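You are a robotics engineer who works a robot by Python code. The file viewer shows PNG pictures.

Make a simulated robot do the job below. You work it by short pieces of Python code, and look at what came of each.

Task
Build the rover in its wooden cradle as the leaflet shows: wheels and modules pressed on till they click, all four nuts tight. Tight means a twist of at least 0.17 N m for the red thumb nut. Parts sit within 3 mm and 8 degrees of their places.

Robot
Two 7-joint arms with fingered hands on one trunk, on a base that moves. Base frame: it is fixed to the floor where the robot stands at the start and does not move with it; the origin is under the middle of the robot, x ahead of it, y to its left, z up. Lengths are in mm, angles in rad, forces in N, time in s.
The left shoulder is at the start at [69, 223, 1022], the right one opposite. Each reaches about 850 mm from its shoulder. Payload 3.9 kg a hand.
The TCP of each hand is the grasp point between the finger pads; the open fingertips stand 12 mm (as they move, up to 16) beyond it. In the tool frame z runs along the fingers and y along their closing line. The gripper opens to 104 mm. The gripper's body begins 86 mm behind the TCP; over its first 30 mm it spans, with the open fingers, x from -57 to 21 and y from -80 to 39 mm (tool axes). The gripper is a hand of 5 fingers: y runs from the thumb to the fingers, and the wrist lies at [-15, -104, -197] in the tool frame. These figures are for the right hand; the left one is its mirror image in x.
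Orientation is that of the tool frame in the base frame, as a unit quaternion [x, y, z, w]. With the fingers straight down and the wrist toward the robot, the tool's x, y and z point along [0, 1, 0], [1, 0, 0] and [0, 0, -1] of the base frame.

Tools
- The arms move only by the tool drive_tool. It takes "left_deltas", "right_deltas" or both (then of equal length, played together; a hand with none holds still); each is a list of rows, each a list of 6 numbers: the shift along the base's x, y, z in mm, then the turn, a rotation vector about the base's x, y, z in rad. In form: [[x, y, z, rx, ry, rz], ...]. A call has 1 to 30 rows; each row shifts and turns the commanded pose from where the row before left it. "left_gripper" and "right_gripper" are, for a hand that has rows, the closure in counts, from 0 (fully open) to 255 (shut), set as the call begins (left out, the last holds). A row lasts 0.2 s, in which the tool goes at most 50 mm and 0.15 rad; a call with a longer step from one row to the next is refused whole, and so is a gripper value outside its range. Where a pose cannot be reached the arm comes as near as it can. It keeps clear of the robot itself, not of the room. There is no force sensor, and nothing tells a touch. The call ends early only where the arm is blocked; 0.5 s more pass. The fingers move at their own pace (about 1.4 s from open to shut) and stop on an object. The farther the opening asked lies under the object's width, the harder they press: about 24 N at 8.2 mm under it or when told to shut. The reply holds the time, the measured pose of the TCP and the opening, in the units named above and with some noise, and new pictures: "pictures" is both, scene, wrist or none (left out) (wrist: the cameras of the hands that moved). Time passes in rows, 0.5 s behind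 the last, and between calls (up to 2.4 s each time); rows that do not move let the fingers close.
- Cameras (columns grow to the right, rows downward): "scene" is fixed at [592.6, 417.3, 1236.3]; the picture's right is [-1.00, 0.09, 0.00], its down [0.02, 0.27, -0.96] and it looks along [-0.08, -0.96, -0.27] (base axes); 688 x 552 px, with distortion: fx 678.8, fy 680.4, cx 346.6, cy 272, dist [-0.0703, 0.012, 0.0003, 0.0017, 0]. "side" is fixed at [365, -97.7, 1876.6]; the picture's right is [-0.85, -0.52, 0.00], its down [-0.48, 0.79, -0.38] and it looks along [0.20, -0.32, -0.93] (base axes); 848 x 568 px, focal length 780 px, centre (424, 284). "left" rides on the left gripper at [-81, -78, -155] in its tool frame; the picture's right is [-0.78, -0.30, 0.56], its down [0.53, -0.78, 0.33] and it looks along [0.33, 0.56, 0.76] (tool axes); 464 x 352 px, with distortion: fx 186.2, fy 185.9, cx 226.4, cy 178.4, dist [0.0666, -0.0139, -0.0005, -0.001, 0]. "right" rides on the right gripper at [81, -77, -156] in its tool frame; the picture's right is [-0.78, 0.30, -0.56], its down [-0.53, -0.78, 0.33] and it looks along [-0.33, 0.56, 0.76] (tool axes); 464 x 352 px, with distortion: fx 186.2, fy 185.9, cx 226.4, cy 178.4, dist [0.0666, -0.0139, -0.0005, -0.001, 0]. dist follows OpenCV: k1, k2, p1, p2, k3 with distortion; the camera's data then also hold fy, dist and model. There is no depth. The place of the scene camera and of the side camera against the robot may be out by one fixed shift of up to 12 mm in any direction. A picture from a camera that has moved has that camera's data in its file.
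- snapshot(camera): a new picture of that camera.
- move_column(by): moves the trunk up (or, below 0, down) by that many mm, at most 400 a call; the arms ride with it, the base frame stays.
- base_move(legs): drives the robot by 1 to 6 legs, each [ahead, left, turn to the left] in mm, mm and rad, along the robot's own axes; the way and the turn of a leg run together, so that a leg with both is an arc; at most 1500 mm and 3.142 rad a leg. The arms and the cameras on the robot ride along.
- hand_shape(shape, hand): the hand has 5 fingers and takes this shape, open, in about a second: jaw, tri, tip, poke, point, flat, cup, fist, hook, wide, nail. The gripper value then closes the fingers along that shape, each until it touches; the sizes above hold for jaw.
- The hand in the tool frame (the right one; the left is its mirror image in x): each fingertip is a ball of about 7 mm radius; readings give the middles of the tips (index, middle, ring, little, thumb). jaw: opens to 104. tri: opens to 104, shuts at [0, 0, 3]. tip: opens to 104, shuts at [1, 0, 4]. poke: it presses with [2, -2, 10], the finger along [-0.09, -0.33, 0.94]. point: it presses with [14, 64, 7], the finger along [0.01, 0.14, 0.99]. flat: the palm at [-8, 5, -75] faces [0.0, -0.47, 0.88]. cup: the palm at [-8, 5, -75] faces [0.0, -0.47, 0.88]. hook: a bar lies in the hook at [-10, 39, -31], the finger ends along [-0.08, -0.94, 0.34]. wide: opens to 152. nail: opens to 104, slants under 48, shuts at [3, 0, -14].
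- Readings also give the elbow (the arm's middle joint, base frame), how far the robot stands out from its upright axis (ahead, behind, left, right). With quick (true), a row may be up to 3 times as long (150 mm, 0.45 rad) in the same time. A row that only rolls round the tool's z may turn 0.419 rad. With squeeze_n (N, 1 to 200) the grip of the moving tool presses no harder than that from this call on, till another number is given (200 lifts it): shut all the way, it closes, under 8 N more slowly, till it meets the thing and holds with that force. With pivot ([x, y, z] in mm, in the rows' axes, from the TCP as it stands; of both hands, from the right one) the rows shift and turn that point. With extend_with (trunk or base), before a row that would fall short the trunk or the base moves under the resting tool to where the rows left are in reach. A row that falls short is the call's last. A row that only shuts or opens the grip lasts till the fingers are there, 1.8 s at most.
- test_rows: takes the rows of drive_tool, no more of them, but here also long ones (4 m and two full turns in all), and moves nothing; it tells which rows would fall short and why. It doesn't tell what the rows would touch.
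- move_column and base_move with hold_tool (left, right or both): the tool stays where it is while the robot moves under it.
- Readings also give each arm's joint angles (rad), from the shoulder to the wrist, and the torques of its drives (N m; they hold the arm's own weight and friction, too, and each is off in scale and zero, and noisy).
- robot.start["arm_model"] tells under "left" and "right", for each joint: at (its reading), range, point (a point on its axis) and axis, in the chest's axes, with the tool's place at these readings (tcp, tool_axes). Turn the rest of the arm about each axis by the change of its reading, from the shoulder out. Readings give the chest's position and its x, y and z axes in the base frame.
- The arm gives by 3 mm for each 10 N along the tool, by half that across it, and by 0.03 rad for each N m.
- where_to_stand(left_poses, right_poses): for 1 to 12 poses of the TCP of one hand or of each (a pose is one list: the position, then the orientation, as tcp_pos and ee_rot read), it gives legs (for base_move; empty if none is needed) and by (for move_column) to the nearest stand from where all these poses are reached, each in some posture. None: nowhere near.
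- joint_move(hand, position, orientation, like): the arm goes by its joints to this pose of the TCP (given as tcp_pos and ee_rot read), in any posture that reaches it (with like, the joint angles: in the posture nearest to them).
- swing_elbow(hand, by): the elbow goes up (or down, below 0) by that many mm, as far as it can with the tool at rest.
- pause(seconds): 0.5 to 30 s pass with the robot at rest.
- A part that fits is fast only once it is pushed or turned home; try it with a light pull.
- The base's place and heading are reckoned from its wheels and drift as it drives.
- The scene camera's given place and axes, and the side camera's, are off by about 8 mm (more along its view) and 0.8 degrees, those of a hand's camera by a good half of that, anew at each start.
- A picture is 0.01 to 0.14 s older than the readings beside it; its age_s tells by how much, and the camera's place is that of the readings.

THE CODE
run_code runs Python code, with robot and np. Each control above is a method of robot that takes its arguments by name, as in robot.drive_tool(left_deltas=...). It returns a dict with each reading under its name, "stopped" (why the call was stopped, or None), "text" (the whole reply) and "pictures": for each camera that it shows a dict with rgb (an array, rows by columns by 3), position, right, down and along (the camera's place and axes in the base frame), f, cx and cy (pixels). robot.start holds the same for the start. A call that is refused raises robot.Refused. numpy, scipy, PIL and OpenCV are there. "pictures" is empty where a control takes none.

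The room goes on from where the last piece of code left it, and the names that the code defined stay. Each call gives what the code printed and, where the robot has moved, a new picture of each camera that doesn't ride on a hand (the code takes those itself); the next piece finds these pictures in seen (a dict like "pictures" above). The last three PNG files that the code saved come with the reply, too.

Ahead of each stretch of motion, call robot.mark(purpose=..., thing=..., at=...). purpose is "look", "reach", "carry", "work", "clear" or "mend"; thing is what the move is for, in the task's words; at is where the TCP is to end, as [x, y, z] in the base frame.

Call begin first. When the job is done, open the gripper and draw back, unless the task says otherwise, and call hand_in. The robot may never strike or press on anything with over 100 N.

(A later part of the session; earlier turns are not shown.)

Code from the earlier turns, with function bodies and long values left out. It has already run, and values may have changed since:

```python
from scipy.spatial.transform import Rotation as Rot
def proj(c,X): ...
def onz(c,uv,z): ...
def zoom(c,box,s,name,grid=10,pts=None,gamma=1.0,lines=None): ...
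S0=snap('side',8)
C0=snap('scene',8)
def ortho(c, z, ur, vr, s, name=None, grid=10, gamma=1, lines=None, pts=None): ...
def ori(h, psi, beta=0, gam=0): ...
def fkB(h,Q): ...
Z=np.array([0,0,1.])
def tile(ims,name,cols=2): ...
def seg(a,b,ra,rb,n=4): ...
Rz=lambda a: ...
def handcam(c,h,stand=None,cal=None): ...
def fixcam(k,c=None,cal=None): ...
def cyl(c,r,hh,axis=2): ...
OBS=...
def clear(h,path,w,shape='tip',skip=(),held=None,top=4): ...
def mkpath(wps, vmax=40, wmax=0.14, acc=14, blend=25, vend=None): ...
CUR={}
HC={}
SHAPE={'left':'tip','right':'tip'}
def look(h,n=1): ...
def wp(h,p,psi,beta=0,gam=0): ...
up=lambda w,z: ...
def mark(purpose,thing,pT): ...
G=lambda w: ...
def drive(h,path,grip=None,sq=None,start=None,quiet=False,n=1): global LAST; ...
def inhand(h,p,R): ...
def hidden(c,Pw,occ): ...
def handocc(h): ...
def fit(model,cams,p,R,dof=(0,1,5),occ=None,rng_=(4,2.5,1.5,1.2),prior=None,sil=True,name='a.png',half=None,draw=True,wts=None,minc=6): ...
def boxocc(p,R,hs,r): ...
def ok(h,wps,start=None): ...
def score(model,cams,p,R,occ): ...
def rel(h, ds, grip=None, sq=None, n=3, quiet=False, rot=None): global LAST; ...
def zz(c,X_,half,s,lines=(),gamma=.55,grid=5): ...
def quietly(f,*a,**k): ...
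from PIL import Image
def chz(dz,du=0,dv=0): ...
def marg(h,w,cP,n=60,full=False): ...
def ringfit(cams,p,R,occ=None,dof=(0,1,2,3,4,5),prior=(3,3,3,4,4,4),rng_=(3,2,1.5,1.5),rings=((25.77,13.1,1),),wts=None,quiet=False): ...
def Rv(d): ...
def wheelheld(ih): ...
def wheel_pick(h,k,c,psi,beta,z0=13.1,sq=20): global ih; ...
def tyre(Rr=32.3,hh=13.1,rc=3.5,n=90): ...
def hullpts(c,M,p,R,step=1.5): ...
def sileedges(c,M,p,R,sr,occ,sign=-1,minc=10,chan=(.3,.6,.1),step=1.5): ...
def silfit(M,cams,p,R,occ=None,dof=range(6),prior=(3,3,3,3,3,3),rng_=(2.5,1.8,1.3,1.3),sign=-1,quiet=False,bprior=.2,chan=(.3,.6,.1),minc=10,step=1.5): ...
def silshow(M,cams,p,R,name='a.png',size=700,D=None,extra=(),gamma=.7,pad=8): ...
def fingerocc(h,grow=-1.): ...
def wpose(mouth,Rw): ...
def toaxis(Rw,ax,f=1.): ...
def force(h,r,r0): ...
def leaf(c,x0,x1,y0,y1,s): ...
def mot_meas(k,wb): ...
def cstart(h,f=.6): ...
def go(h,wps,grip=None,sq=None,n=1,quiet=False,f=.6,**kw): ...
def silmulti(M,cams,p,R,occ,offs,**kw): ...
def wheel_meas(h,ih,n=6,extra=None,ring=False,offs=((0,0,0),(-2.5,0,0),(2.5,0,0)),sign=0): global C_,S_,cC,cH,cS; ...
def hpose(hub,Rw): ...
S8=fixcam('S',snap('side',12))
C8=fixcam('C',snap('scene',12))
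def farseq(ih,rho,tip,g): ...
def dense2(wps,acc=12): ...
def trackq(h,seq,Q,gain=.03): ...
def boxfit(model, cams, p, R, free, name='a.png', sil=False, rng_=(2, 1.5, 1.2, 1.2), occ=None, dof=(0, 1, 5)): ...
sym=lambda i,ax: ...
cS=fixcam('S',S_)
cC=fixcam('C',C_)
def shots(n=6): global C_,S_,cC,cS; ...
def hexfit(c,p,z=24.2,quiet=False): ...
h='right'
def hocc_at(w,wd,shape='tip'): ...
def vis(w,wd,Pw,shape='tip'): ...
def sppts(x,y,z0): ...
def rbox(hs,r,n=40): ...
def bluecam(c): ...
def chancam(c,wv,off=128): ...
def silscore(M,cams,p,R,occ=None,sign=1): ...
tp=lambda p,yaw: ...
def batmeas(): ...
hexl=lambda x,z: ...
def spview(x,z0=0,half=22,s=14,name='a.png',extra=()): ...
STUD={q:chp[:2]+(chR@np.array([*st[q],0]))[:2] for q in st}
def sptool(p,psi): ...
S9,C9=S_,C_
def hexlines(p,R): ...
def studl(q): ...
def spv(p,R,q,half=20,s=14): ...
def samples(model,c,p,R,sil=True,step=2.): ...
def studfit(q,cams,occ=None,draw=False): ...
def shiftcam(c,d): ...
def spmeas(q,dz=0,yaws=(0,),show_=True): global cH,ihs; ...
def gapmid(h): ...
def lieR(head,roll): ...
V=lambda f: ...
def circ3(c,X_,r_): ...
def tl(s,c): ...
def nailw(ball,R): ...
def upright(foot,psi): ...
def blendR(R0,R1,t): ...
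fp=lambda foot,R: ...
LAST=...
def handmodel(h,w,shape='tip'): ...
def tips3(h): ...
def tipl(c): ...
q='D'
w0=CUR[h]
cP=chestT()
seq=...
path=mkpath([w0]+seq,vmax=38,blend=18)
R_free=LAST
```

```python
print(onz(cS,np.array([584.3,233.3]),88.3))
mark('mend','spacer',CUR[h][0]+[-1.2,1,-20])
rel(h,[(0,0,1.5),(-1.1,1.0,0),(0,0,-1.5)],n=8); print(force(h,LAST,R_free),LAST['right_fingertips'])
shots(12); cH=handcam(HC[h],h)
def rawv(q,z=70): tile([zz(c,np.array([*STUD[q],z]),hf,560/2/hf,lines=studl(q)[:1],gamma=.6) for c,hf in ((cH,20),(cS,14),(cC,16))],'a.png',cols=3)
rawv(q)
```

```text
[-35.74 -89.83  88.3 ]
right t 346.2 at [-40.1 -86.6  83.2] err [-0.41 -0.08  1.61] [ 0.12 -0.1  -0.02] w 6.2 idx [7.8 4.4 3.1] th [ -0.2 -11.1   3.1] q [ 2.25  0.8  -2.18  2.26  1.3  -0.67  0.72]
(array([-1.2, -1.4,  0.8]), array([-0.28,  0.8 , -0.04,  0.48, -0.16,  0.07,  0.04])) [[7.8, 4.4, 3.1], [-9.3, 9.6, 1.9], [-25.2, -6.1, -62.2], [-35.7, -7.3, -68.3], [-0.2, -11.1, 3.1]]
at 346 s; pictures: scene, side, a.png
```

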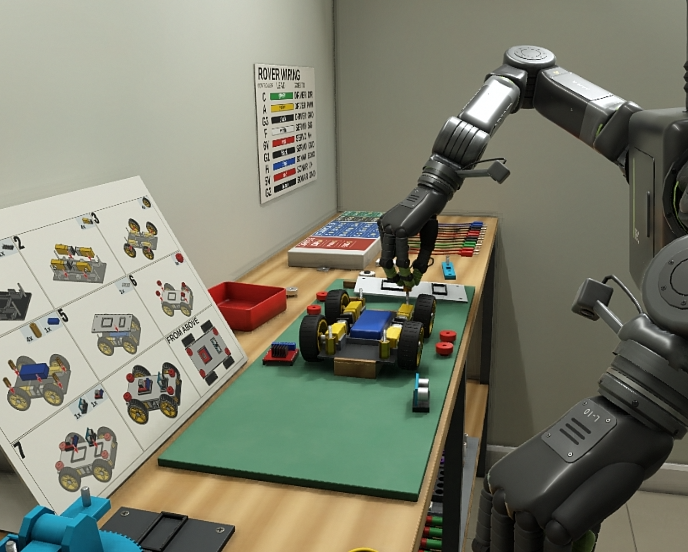

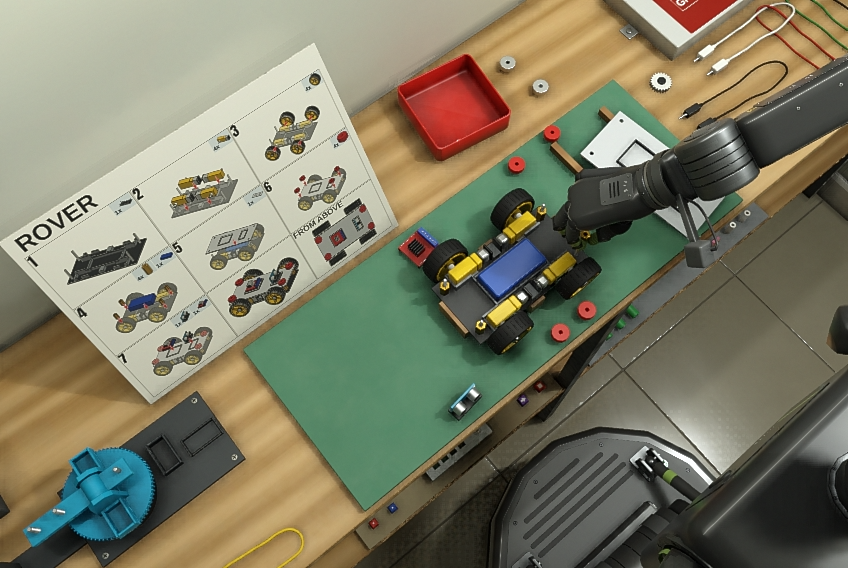

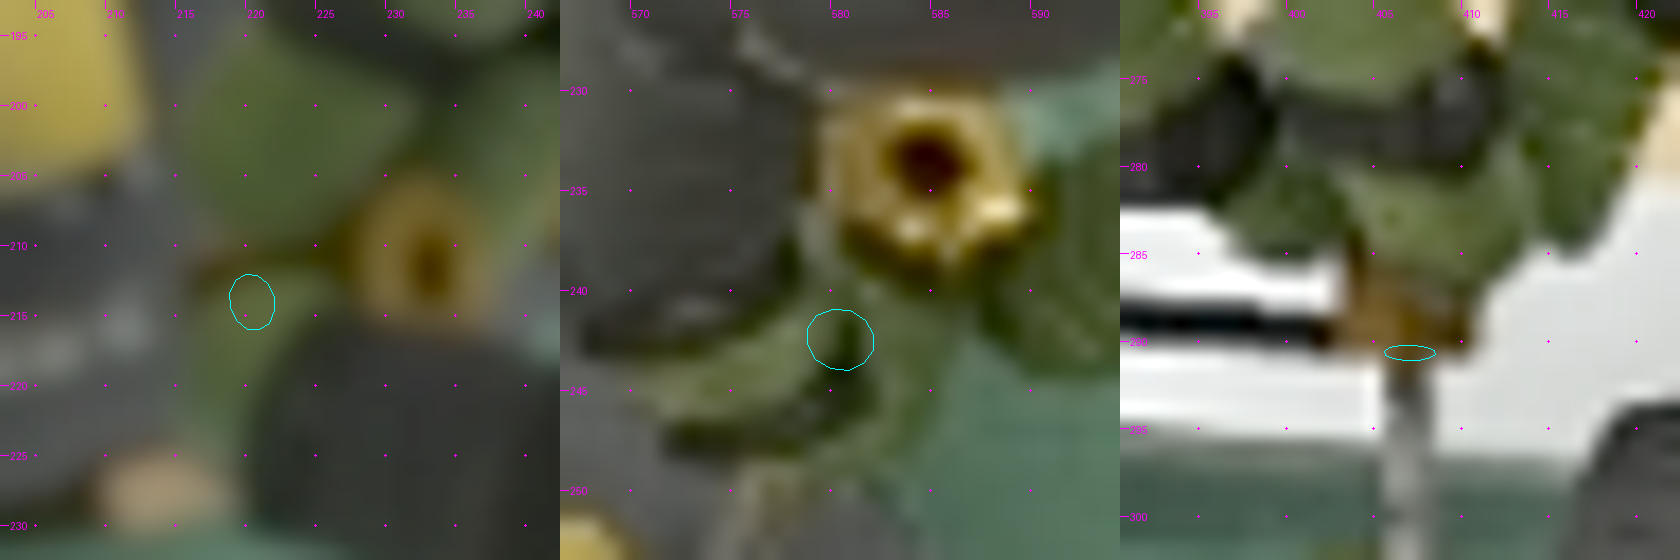

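```python
print(onz(cS,np.array([584.9,233.9]),87.6))
rel(h,[(-.1,1.2,0),(0,0,-1.5),(0,0,-2)],n=8); print(force(h,LAST,R_free),LAST['right_fingertips'])
shots(12); cH=handcam(HC[h],h); rawv(q)
```

```text
[-36.72 -90.18  87.6 ]
right t 347.2 at [-39.7 -86.7  77.9] err [ 0.03 -1.38 -0.22] [ 0.13 -0.13 -0.02] w 5.2 idx [7.8 4.4 3.1] th [ -0.2 -11.1   3.1] q [ 2.24  0.8  -2.18  2.26  1.28 -0.67  0.74]
(array([-1.1, -1. ,  0.5]), array([-0.14,  0.14,  0.13,  0.44, -0.15, -0.02,  0.05])) [[7.8, 4.4, 3.1], [-8.6, 9.9, 4.3], [-25.2, -6.1, -62.2], [-35.7, -7.3, -68.3], [-0.2, -11.1, 3.1]]
at 347 s; pictures: scene, side, a.png
```

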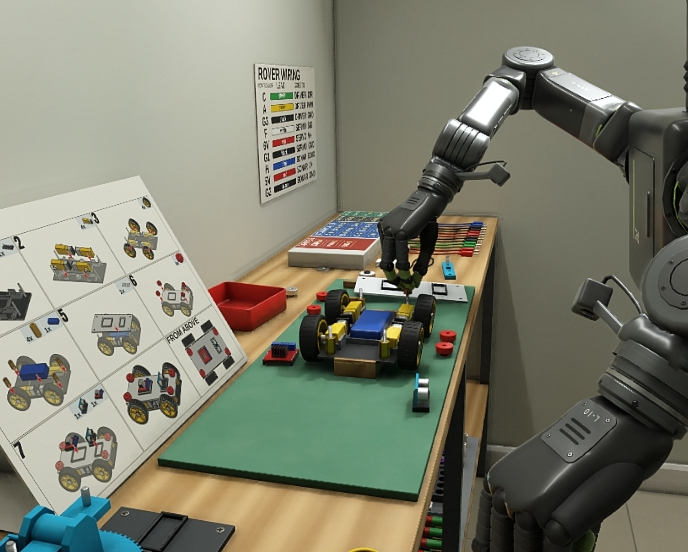

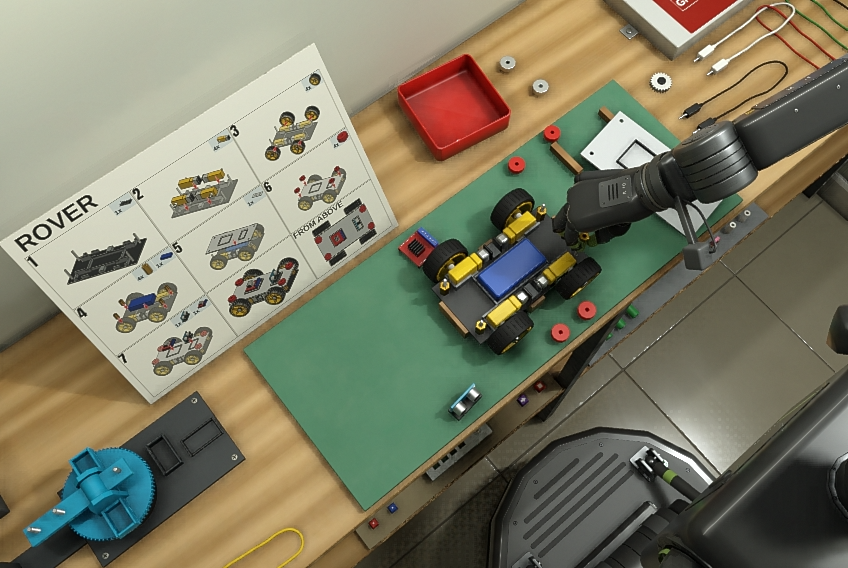

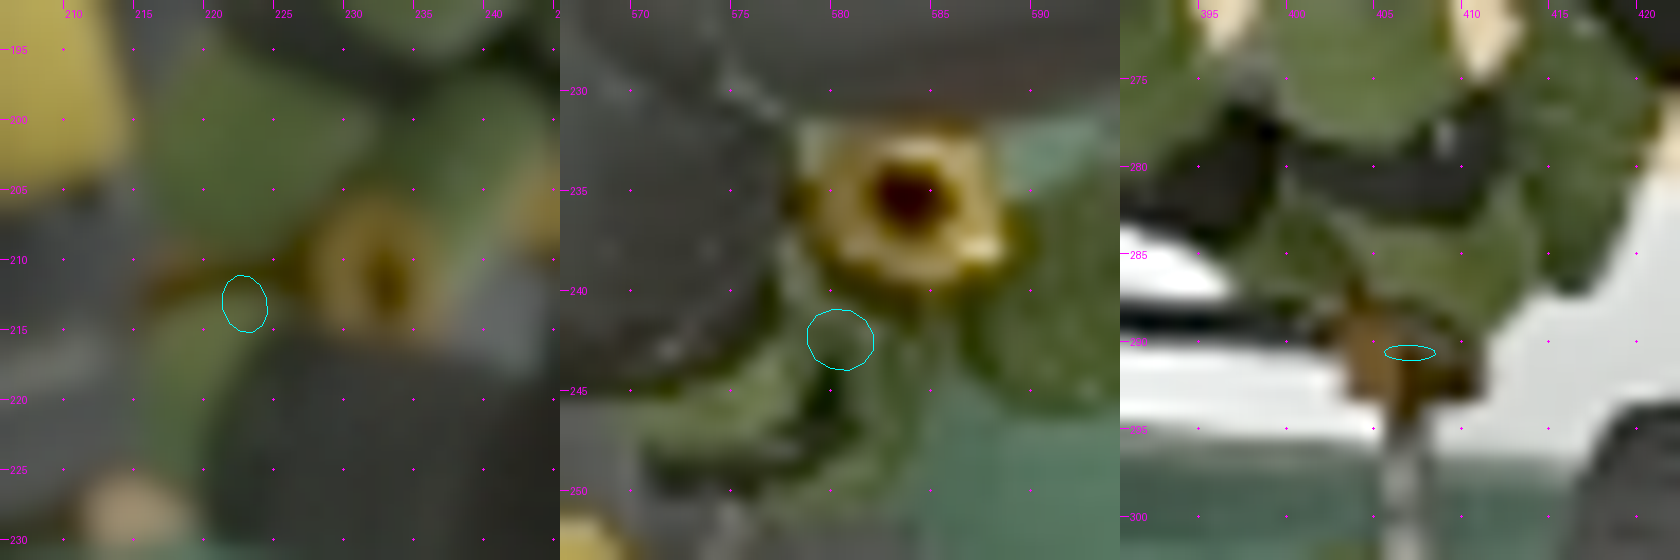

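```python
s0,c0=fixcam('S',S0),fixcam('C',C0); s8,c8=fixcam('S',S8),fixcam('C',C8)
tile([ortho(s0,14,(-130,125),(-360,-170),4.5,grid=10,gamma=1),ortho(fixcam('S',S9),14,(-130,125),(-360,-170),4.5,grid=10,gamma=1)],'a.png')
tile([zoom(c0,(335,268,480,312),11,None,grid=10,gamma=1.),zoom(c8,(335,268,480,312),11,None,grid=10,gamma=1.)],'b.png',cols=1)
for nm,p,psi in (('pickA',(-11.5,-272,15),-80.6),('placeA',(0,0,55),0),('pickB',(-11.5,-272,15),99.4),('placeB',(0,0,55),180)):
    print(nm,[(dz,marg(h,wp(h,p,psi,0),chz(dz))) for dz in (0,50,90,150,220)])
```

```text
pickA [(0, 0.27), (50, 0.02), (90, 0.31), (150, 0.21), (220, 0.43)]
placeA [(0, 0.39), (50, 0.4), (90, 0.44), (150, 0.53), (220, 0.69)]
pickB [(0, 0.6), (50, 0.58), (90, 0.76), (150, 0.82), (220, 0.82)]
placeB [(0, 0.31), (50, 0.31), (90, 0.26), (150, 0.35), (220, 0)]
at 347 s; pictures: a.png, b.png
```

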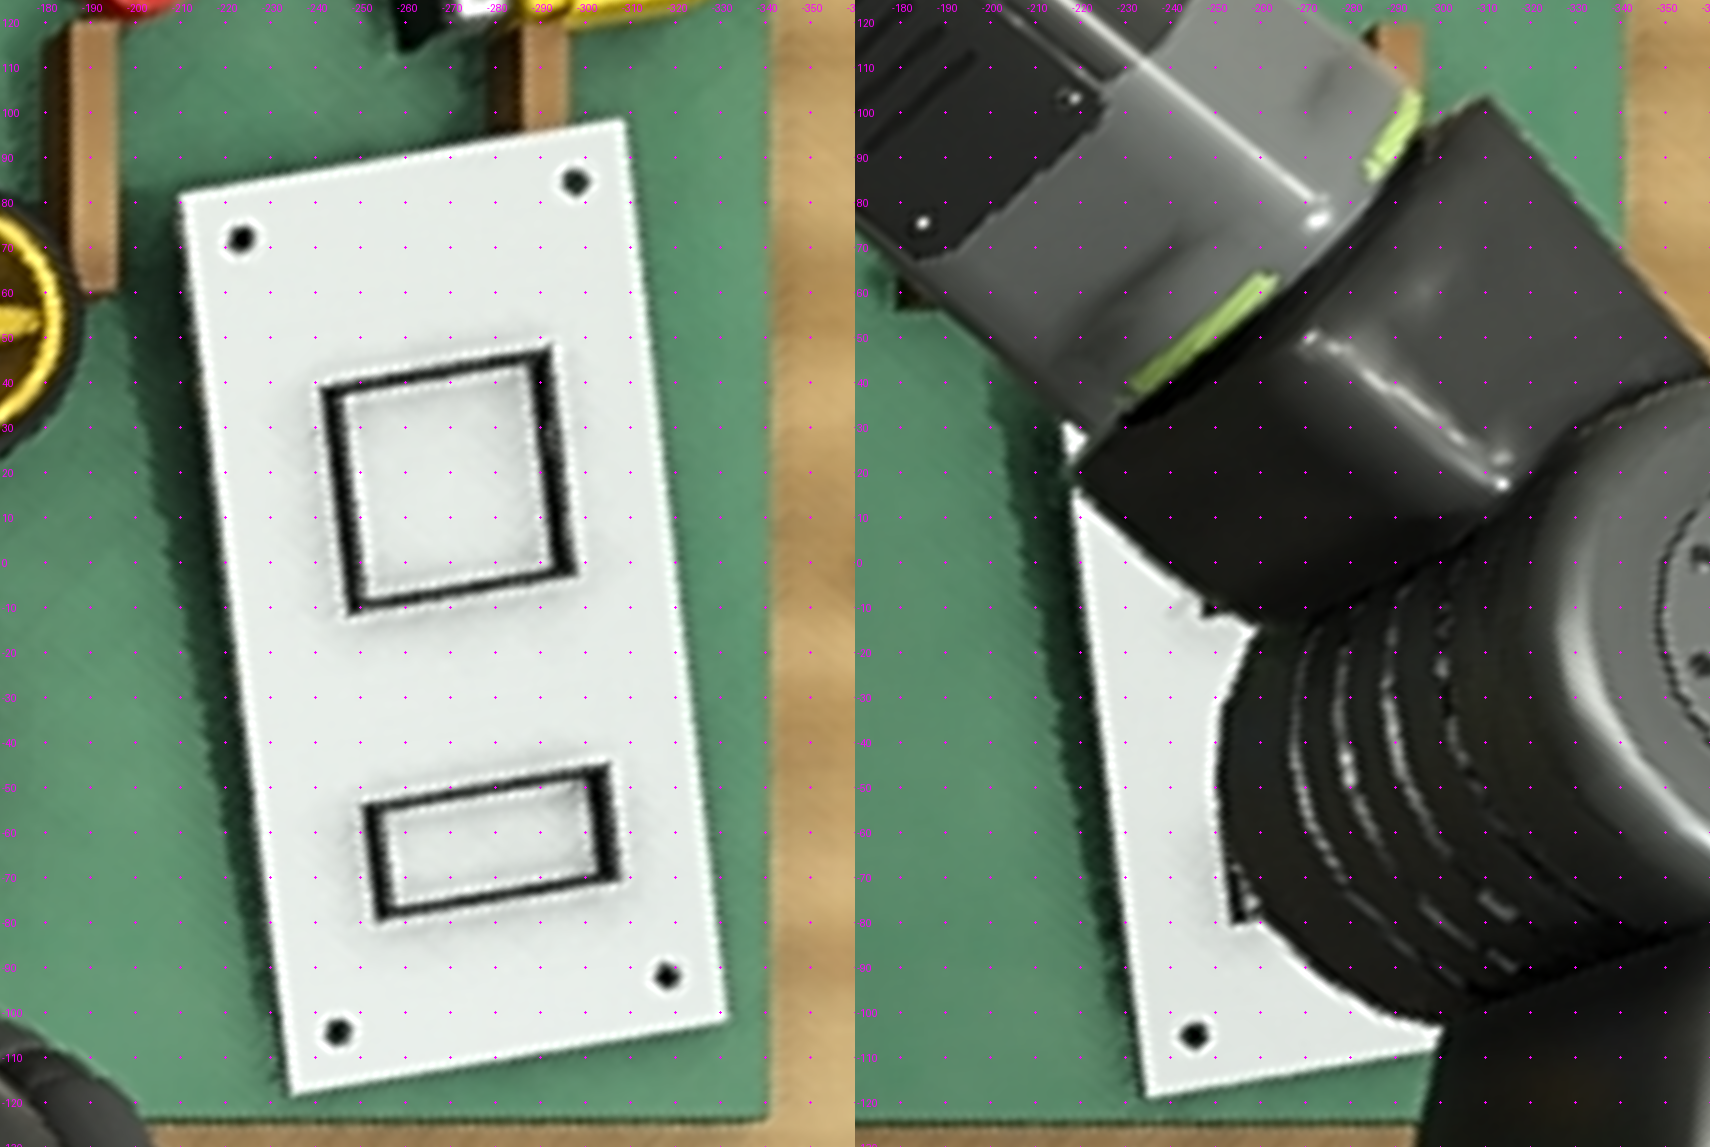

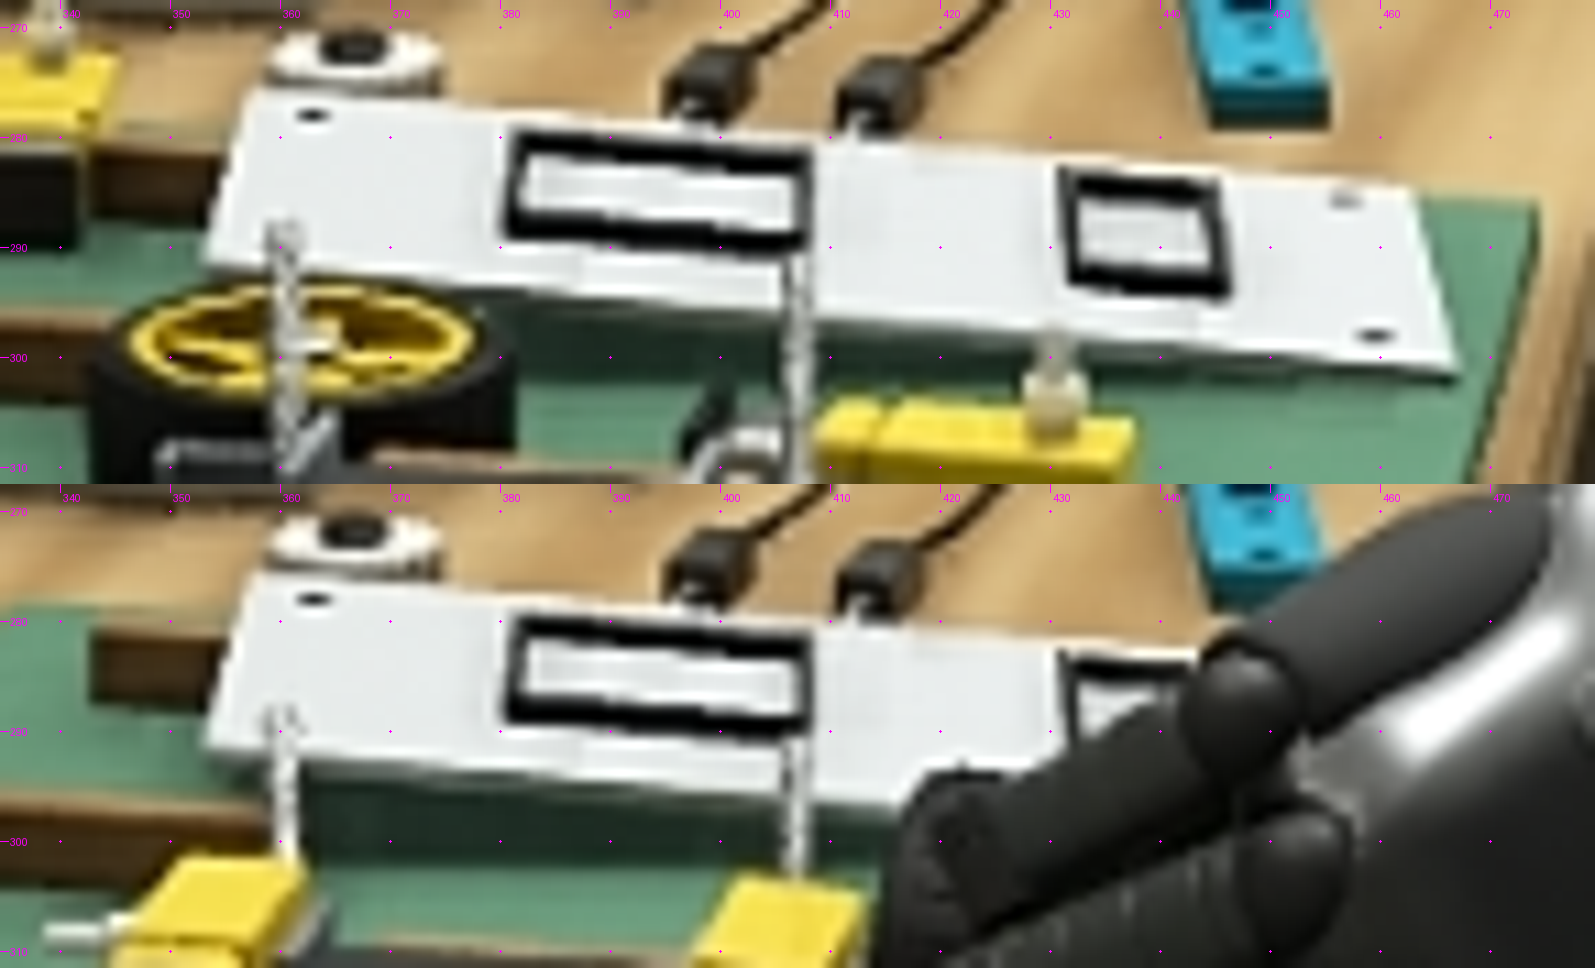

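```python
DECK=[('b',(-50,-100,0),(50,100,3))]
DH=np.array([[x*36.9,y*88.05,3] for x,y in ((1,1),(-1,1),(1,-1),(-1,-1))])
DM=DECK+[('c',(x,y,0),(0,0,1),3.,3.,3.) for x,y,_ in DH]
yl=np.array([.984,.163,.08]); yl/=np.linalg.norm(yl); xl=np.cross(yl,Z); xl/=np.linalg.norm(xl); Rd=np.c_[xl,yl,np.cross(xl,yl)]
pd_=np.array([-10.6,-271.8,10.5])
for W,T in ((49.5,3),(50,3),(49.5,2.4),(49,3)):
    M=[('b',(-W,-W-50,3-T),(W,W+50,3))]+DM[1:]
    f=fit(M,[s0,c0],pd_,Rd,dof=range(6),rng_=(2.5,1.5,1.2,1.2),draw=False); print(W,T,round(score(M,[s0,c0],*f,None),1),f[1][:,2].round(3),(f[0]+np.array([[x*50,y*100,0] for x,y in ((1,1),(-1,1),(1,-1),(-1,-1))])@f[1].T)[:,2].round(1))
def armocc(Q):
    pp,RR,ps_,axs=fkB(h,np.atleast_2d(Q)); Pj=ps_[0]@cP[1].T+cP[0]
    return np.array(seg(Pj[5],Pj[3],45,48,10)+seg(Pj[3],Pj[1],52,55,10))
Q0=LAST['right_joint angles']; w0=CUR[h]
for nm,psi in (('A',-80.6),('B',99.4)):
    sq_=[w0,wp(h,(-30,-170,110),(50+psi)/2),wp(h,(-11.5,-272,70),psi),wp(h,(-11.5,-272,12),psi),wp(h,(-11.5,-260,100),psi+10),wp(h,(0,-60,100),psi+80.6),wp(h,(0,0,100),psi+80.6),wp(h,(0,0,52),psi+80.6)]
    Qs,m=trackq(h,sq_,Q0); print(nm,m.min(0).round(2),Qs[-1].round(2),ok(h,mkpath(sq_)[:30]),ok(h,sq_[1:]))
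    w=wp(h,(0,0,67),psi+80.6); o=np.vstack([hocc_at(w,100,'jaw'),armocc(Qs[-1])]); print([(~hidden(c,DH+[0,0,66],o)).astype(int).tolist() for c in (cS,cC)])
```

```text
fit [ -10.31 -271.38   12.24] shift [0.29 0.42 1.74] rot [1.17 0.14 0.44] n [340, 324] med 0.35
49.5 3 91.0 [-0.08 -0.03  1.  ] [19.3 21.4  3.1  5.2]
fit [ -10.24 -272.14   11.12] shift [ 0.36 -0.34  0.62] rot [2.13 0.29 0.53] n [337, 320] med 0.24
50 3 90.9 [-0.07 -0.05  1.  ] [17.4 21.1  1.1  4.9]
fit [ -10.29 -271.33   12.01] shift [0.31 0.47 1.51] rot [0.8  0.11 0.39] n [340, 322] med 0.38
49.5 2.4 94.0 [-0.08 -0.03  1.  ] [19.3 20.7  3.3  4.7]
fit [  -9.8  -271.08   12.59] shift [0.8  0.72 2.09] rot [0.56 0.29 0.25] n [289, 307] med 0.27
49 3 88.1 [-0.07 -0.02  1.  ] [19.7 20.8  4.4  5.5]
A [0.71 0.76 0.35 0.14 1.39 0.28 0.34] [ 1.86  0.36 -1.82  2.05  1.01 -1.43  1.79] True True
[[1, 1, 0, 0], [1, 1, 1, 0]]
B [0.75 0.48 0.4  0.25 0.4  0.19 0.82] [ 1.8   0.08 -1.88  1.09  2.37 -1.75 -2.18] True True
[[1, 1, 1, 1], [1, 1, 1, 0]]
at 347 s; pictures: scene, side
```

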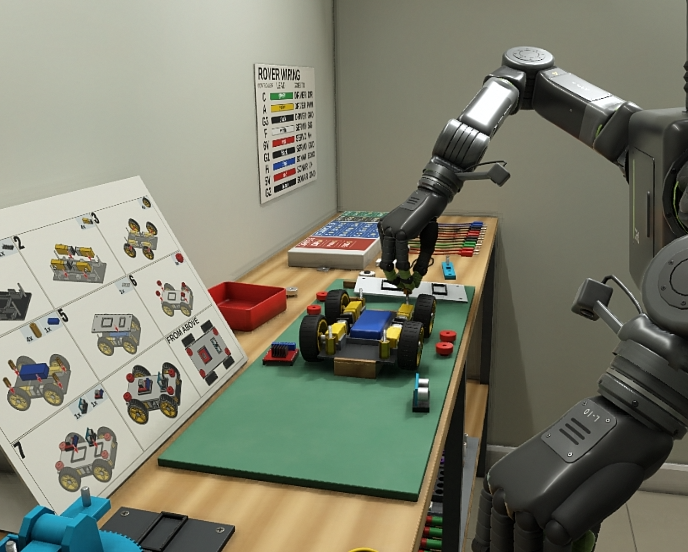

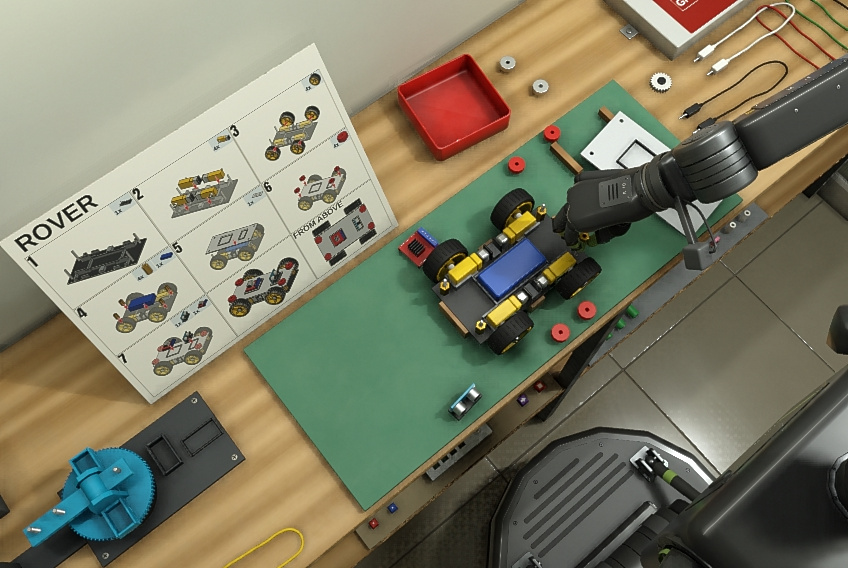

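```python
shots(16)
for nm,c_ in (('bar1',(87,-185)),('bar2',(87,-286))):
    for H_ in (10,12,14,16):
        M=[('b',(-30,-5,0),(30,5,H_))]; occ=boxocc(np.array([-10.3,-271.4,14]),Rd,(54,104,3),3)
        f=quietly(fit,M,[cS,cC],(*c_,0),np.eye(3),dof=(0,1,2,5),occ=np.vstack([occ,handocc(h),boxocc(np.array([67,-63,35]),np.eye(3),(14,33,33),6)]),rng_=(3,2,1.5,1.2),draw=False,sil=False); print(nm,H_,f[0].round(1),round(score(M,[cS,cC],*f,occ),1))
fd=fit([('b',(-49.5,-99.5,0),(49.5,99.5,3))]+DM[1:],[s0,c0],pd_,Rd,dof=range(6),rng_=(2.5,1.5,1.2,1.2),draw=False)
cor=lambda f,z:f[0]+np.array([[x*49.5,y*99.5,z] for x,y in ((1,1),(-1,1),(-1,-1),(1,-1),(1,1))])@f[1].T
L=[cor(fd,3),cor(fd,0),cor(fd,0)*[1,1,0]]
tile([zz(c,X_,hf,350/hf,lines=L_,gamma=.8) for L_ in (L,[]) for c,X_,hf in ((c0,np.array([-110,-250,3]),16),(s0,np.array([-112,-250,3]),20))],'a.png')
```

```text
bar1 10 [  89.1 -185.2   -1. ] 59.0
bar1 12 [  88.1 -184.4    0.5] 60.6
bar1 14 [  88.5 -184.3   -0.7] 58.9
bar1 16 [  89.7 -183.9   -2. ] 56.4
bar2 10 [  88.6 -282.8    4.7] 76.9
bar2 12 [  88.6 -282.3    2.6] 72.8
bar2 14 [  86.1 -284.7    2.6] 68.0
bar2 16 [  89.1 -290.4   -1. ] 86.6
fit [ -10.31 -271.38   12.24] shift [0.29 0.42 1.74] rot [1.17 0.14 0.44] n [340, 324] med 0.35
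at 347 s; pictures: a.png
```

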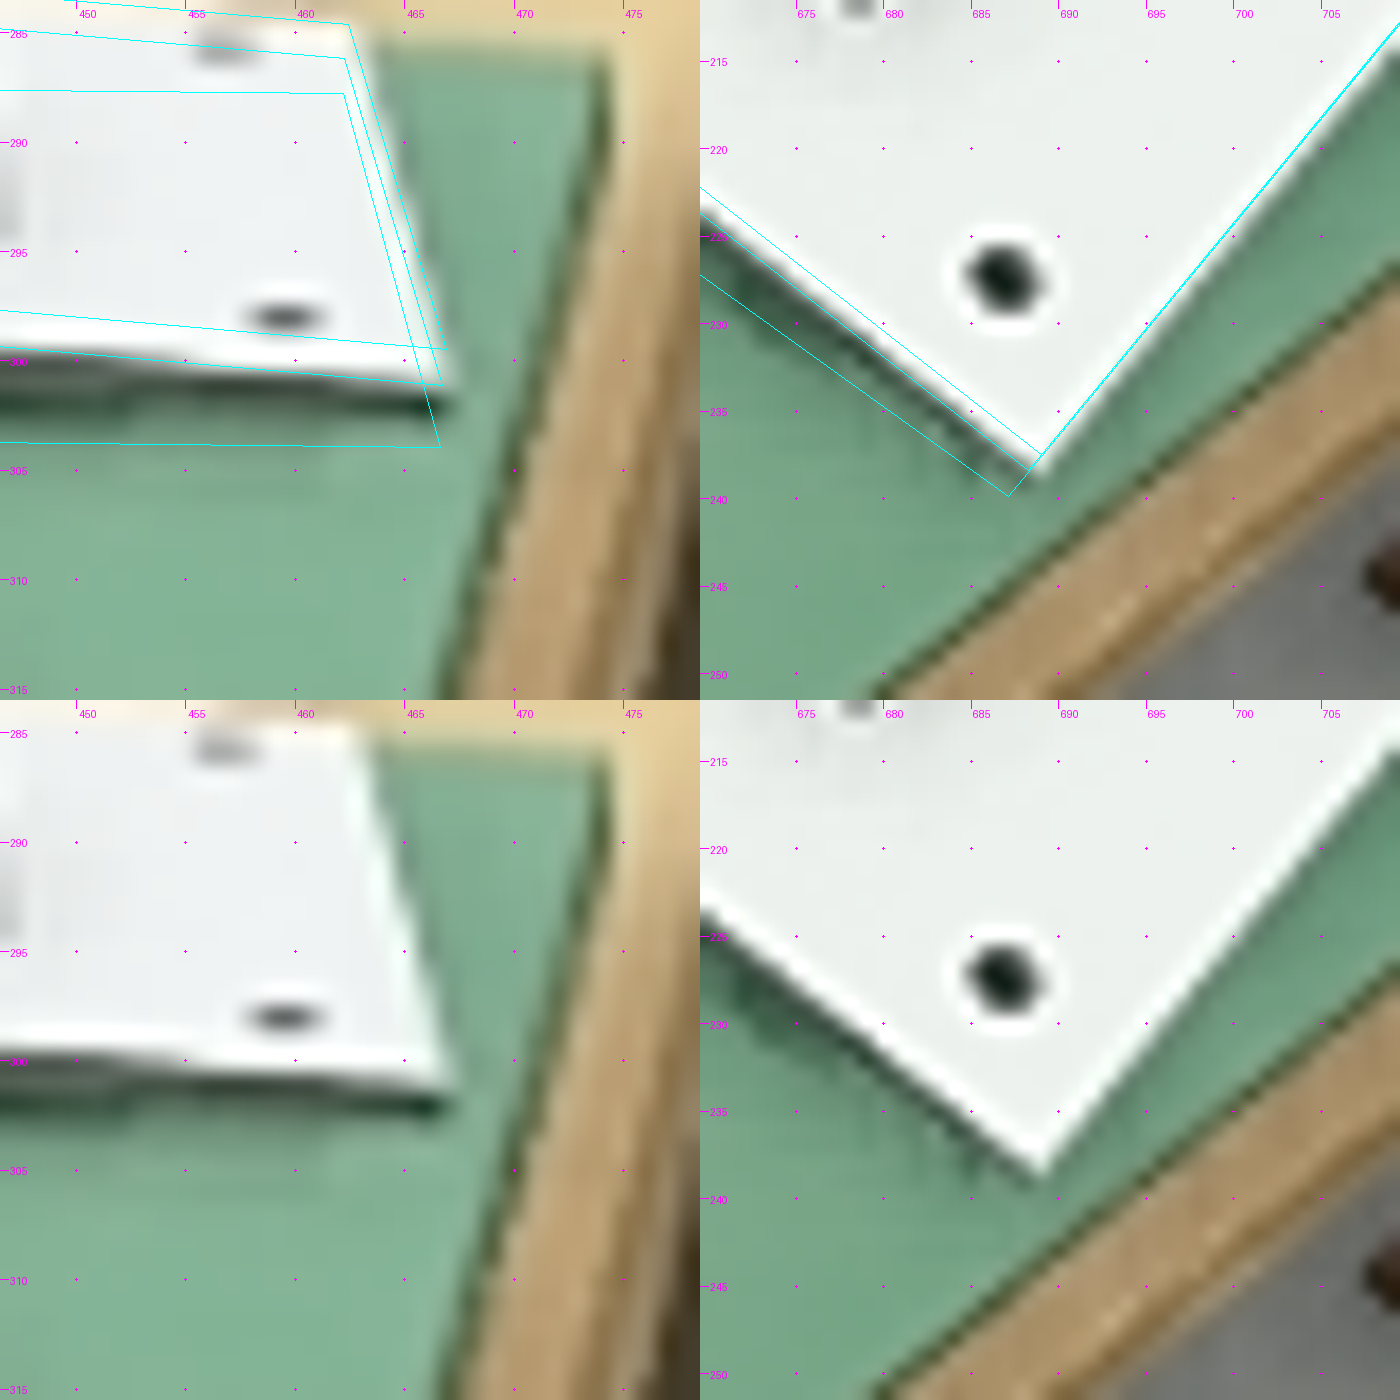

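```python
mark('carry','spacer',CUR[h][0]+[0,0,-17])
rel(h,[(.3,.4,-6),(0,0,-7),(0,0,-4)],n=1); print(force(h,LAST,R_free))
OBS['sp4']=cyl((*STUD['D'],37.1),6.9,12.1)
yl=np.array([.985,.163,.076]); yl/=np.linalg.norm(yl); xl=np.cross(yl,Z); xl/=np.linalg.norm(xl); Rd=np.c_[xl,yl,np.cross(xl,yl)]
DC=np.array([-11.2,-271.0,10.8])   # mid-plane centre
Rg=ori(h,99.4,4.4); wg=(DC-5*yl+[0,0,-1]-Rg@[0,0,2.5],Rg)
w0=CUR[h]; seq=[up(w0,26),(np.array([-28,-150,92.]),ori(h,72,3)),up(wg,52),up(wg,36)]
path=[w0,w0]+mkpath([w0]+seq,blend=16)
c_=clear(h,path[2:],22,'tri',skip=('mat','table','sp4')); o_=ok(h,path+[wg]); print(len(path),o_,c_,clear(h,[path[-1]],150,'jaw'))
if o_ and c_[0][0]>2.5:
    mark('reach','deck',wg[0])
    drive(h,path,grip=G(22),start=cstart(h,1.))
    r=robot.hand_shape(shape='wide',hand='right'); LAST=r; SHAPE[h]='wide'; print(r['right_fingertips'],r['right_width'])
    shots(6); look(h,6); cH=handcam(HC[h],h)
    tile([zz(cC,np.array([-37,-88,45]),24,14),zz(cS,np.array([-37,-88,45]),24,14),Image.fromarray(cH['rgb']).resize((928,704),Image.BICUBIC)],'a.png')
```

```text
right t 348.5 at [-39.  -85.4  60.9] err [ 0.44 -0.46 -0.24] [ 0.16 -0.12 -0.02] w 5.3 idx [7.8 4.4 3.1] th [ -0.2 -11.1   3.1] q [ 2.18  0.79 -2.18  2.26  1.19 -0.66  0.79]
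(array([-0.8, -1.5,  1.7]), array([ 0.02,  0.26, -0.2 ,  0.29, -0.1 ,  0.05, -0.01]))
12 True [(9.4, 'studD', 'tip', 0), (11.2, 'Wnr', 'tip', 0), (16.8, 'Mnr', 'tip', 0), (18.7, 'deckf', 'tip', 9)] [(37.5, 'deck', 'tip', 0), (37.5, 'mat', 'tip', 0), (45.5, 'table', 'tip', 0), (52.7, 'deckf', 'tip', 0)]
right t 351.9 at [ -16.  -272.9   48.2] err [ 0.26 -1.06  0.32] [-0.05  0.1   0.04] w 22.3 idx [ 8.3 17.9  4.2] th [  0.4 -19.1   2.7] q [ 1.96  1.18 -2.    1.75  2.28 -1.15 -1.4 ]
[[7.0, 80.1, -12.1], [-10.9, 79.0, -11.3], [-28.4, 75.5, -12.0], [-45.4, 71.8, -30.1], [-2.1, -81.7, -12.8]] 147.3
at 353 s; pictures: scene, side, a.png
```

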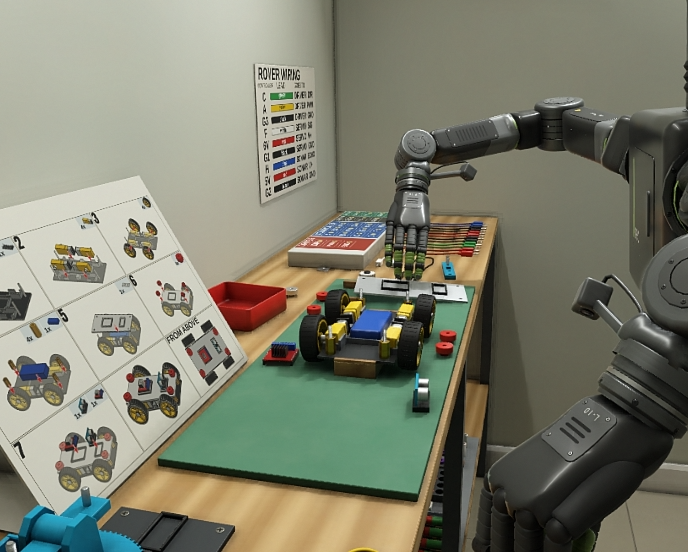

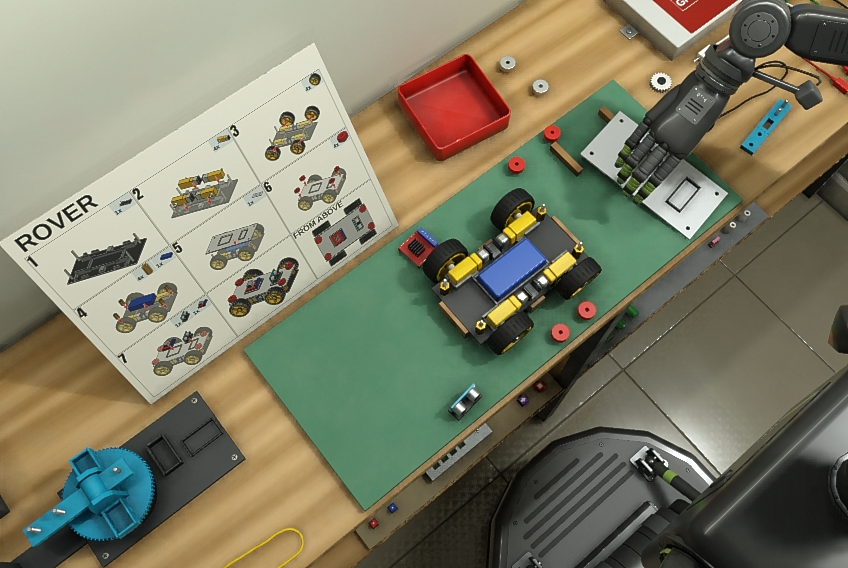

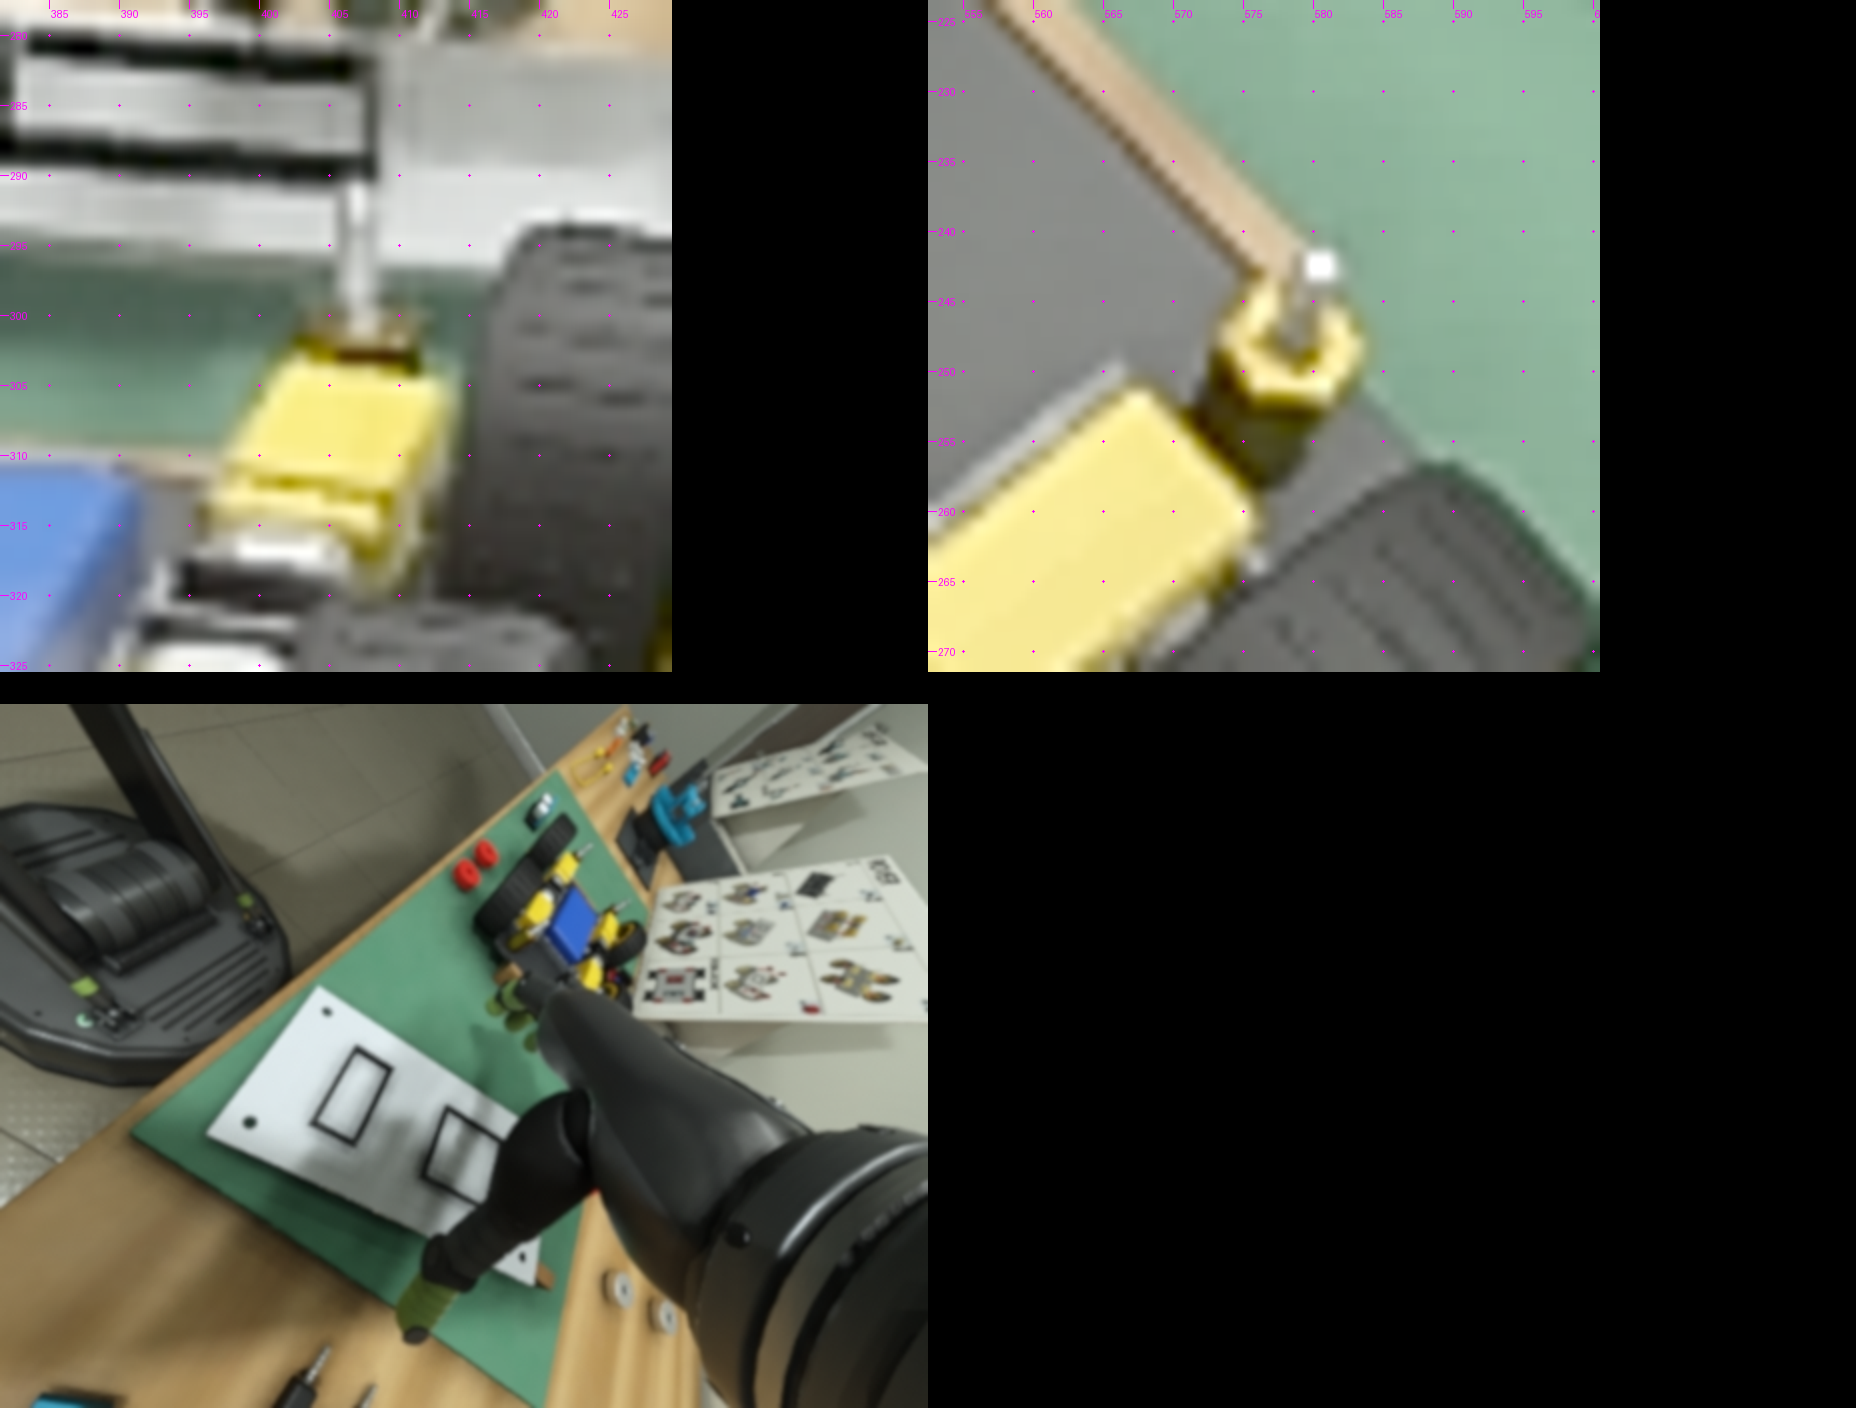

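```python
GW=lambda w:int(round(np.clip(255*(1-w/152),0,255)))
drive(h,mkpath([CUR[h],up(wg,14)],vmax=8,acc=5),grip=GW(114),start=cstart(h),n=10); R_free=LAST; print(LAST['right_fingertips'])
def tips5(h): return CUR[h][0]+np.array(LAST[h+'_fingertips'])@CUR[h][1].T
def tipl(c): return [np.array(circ3(c,X_,r_)) for X_,r_ in zip(tips5(h),(6.9,7.1,6.9,6.4,7.6))]
print(tips5(h)); shots(10); cH=handcam(HC[h],h)
def holefit(c,X,R,r=3.,half=6):
    # centre of a dark hole on the white deck, in pixels
    uv=proj(c,X)[0]
    for it in range(3):
        x0,y0=np.round(uv).astype(int); im=c['rgb'][y0-half:y0+half+1,x0-half:x0+half+1].astype(float).mean(2); yy,xx=np.mgrid[y0-half:y0+half+1,x0-half:x0+half+1]
        rad=np.abs(proj(c,X+r*R[:,0])-proj(c,X)).max(),np.abs(proj(c,X+r*R[:,1])-proj(c,X)).max(); m=np.hypot(xx-uv[0],yy-uv[1])<max(rad)+1.6
        wv=np.maximum(np.percentile(im[m],85)*.92-im,0)*m; uv=np.array([(wv*xx).sum(),(wv*yy).sum()])/(wv.sum()+1e-9)
    return uv
DHm=DH*[1,1,0]+[0,0,2]
for i,x in enumerate(DHm):
    X=DC+Rd@x; print(i,X.round(1),[(proj(c,X)[0].round(1).tolist(),(holefit(c,X,Rd)-proj(c,X)[0]).round(2).tolist()) for c in (cS,cC,cH)])
dl=lambda p,R:[p+np.array([[x*50,y*100,z] for x,y in ((1,1),(-1,1),(-1,-1),(1,-1),(1,1))])@R.T for z in (2,-2)]+[p+(x+3*np.array([[np.cos(t),np.sin(t),0] for t in np.linspace(0,6.29,13)]))@R.T for x in DHm]
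tile([zz(cS,DC,85,5,lines=dl(DC,Rd)+tipl(cS),gamma=1,grid=0),zz(cH,DC+[-30,0,0],100,4.25,lines=dl(DC,Rd)+tipl(cH),gamma=.8,grid=0),zz(cC,DC,60,7,lines=dl(DC,Rd)+tipl(cC),gamma=1,grid=0)],'a.png')
```

```text
right t 354.2 at [ -17.2 -273.4   25.7] err [-0.85 -1.6  -0.25] [-0.12  0.01  0.05] w 114.7 idx [ 5.5 63.1 -0.2] th [ -0.5 -66.5  -2.1] q [ 1.91  1.18 -2.01  1.75  2.27 -1.11 -1.43]
[[5.5, 63.1, -0.2], [-10.8, 63.9, 0.5], [-28.3, 65.5, -3.3], [-43.4, 61.7, -22.7], [-0.5, -66.5, -2.1]]
[[ -32.94 -212.1    25.31]
 [ -16.99 -208.63   25.86]
 [  -0.32 -204.23   30.98]
 [  13.68 -205.71   51.48]
 [  -5.91 -338.98   27.94]]
0 [  81.3 -293.1   19.5] [([620.7, 121.0], [0.31, -0.69]), ([363.4, 278.8], [-0.02, -2.49]), ([275.2, 278.6], [0.77, -0.2])]
1 [  69.2 -220.3   19.5] [([591.0, 152.9], [0.29, -0.02]), ([360.5, 290.2], [-1.37, 2.72]), ([282.8, 220.5], [-2.81, 1.83])]
2 [ -91.9 -321.8    6.1] [([715.6, 194.1], [0.8, -0.94]), ([457.4, 286.7], [0.18, -4.18]), ([131.5, 203.6], [-0.42, 1.03])]
3 [-104.  -249.     6.1] [([686.8, 228.2], [0.66, -0.44]), ([460.1, 298.6], [-0.1, 3.31]), ([172.0, 144.9], [-0.75, 0.77])]
at 354 s; pictures: scene, side, a.png
```

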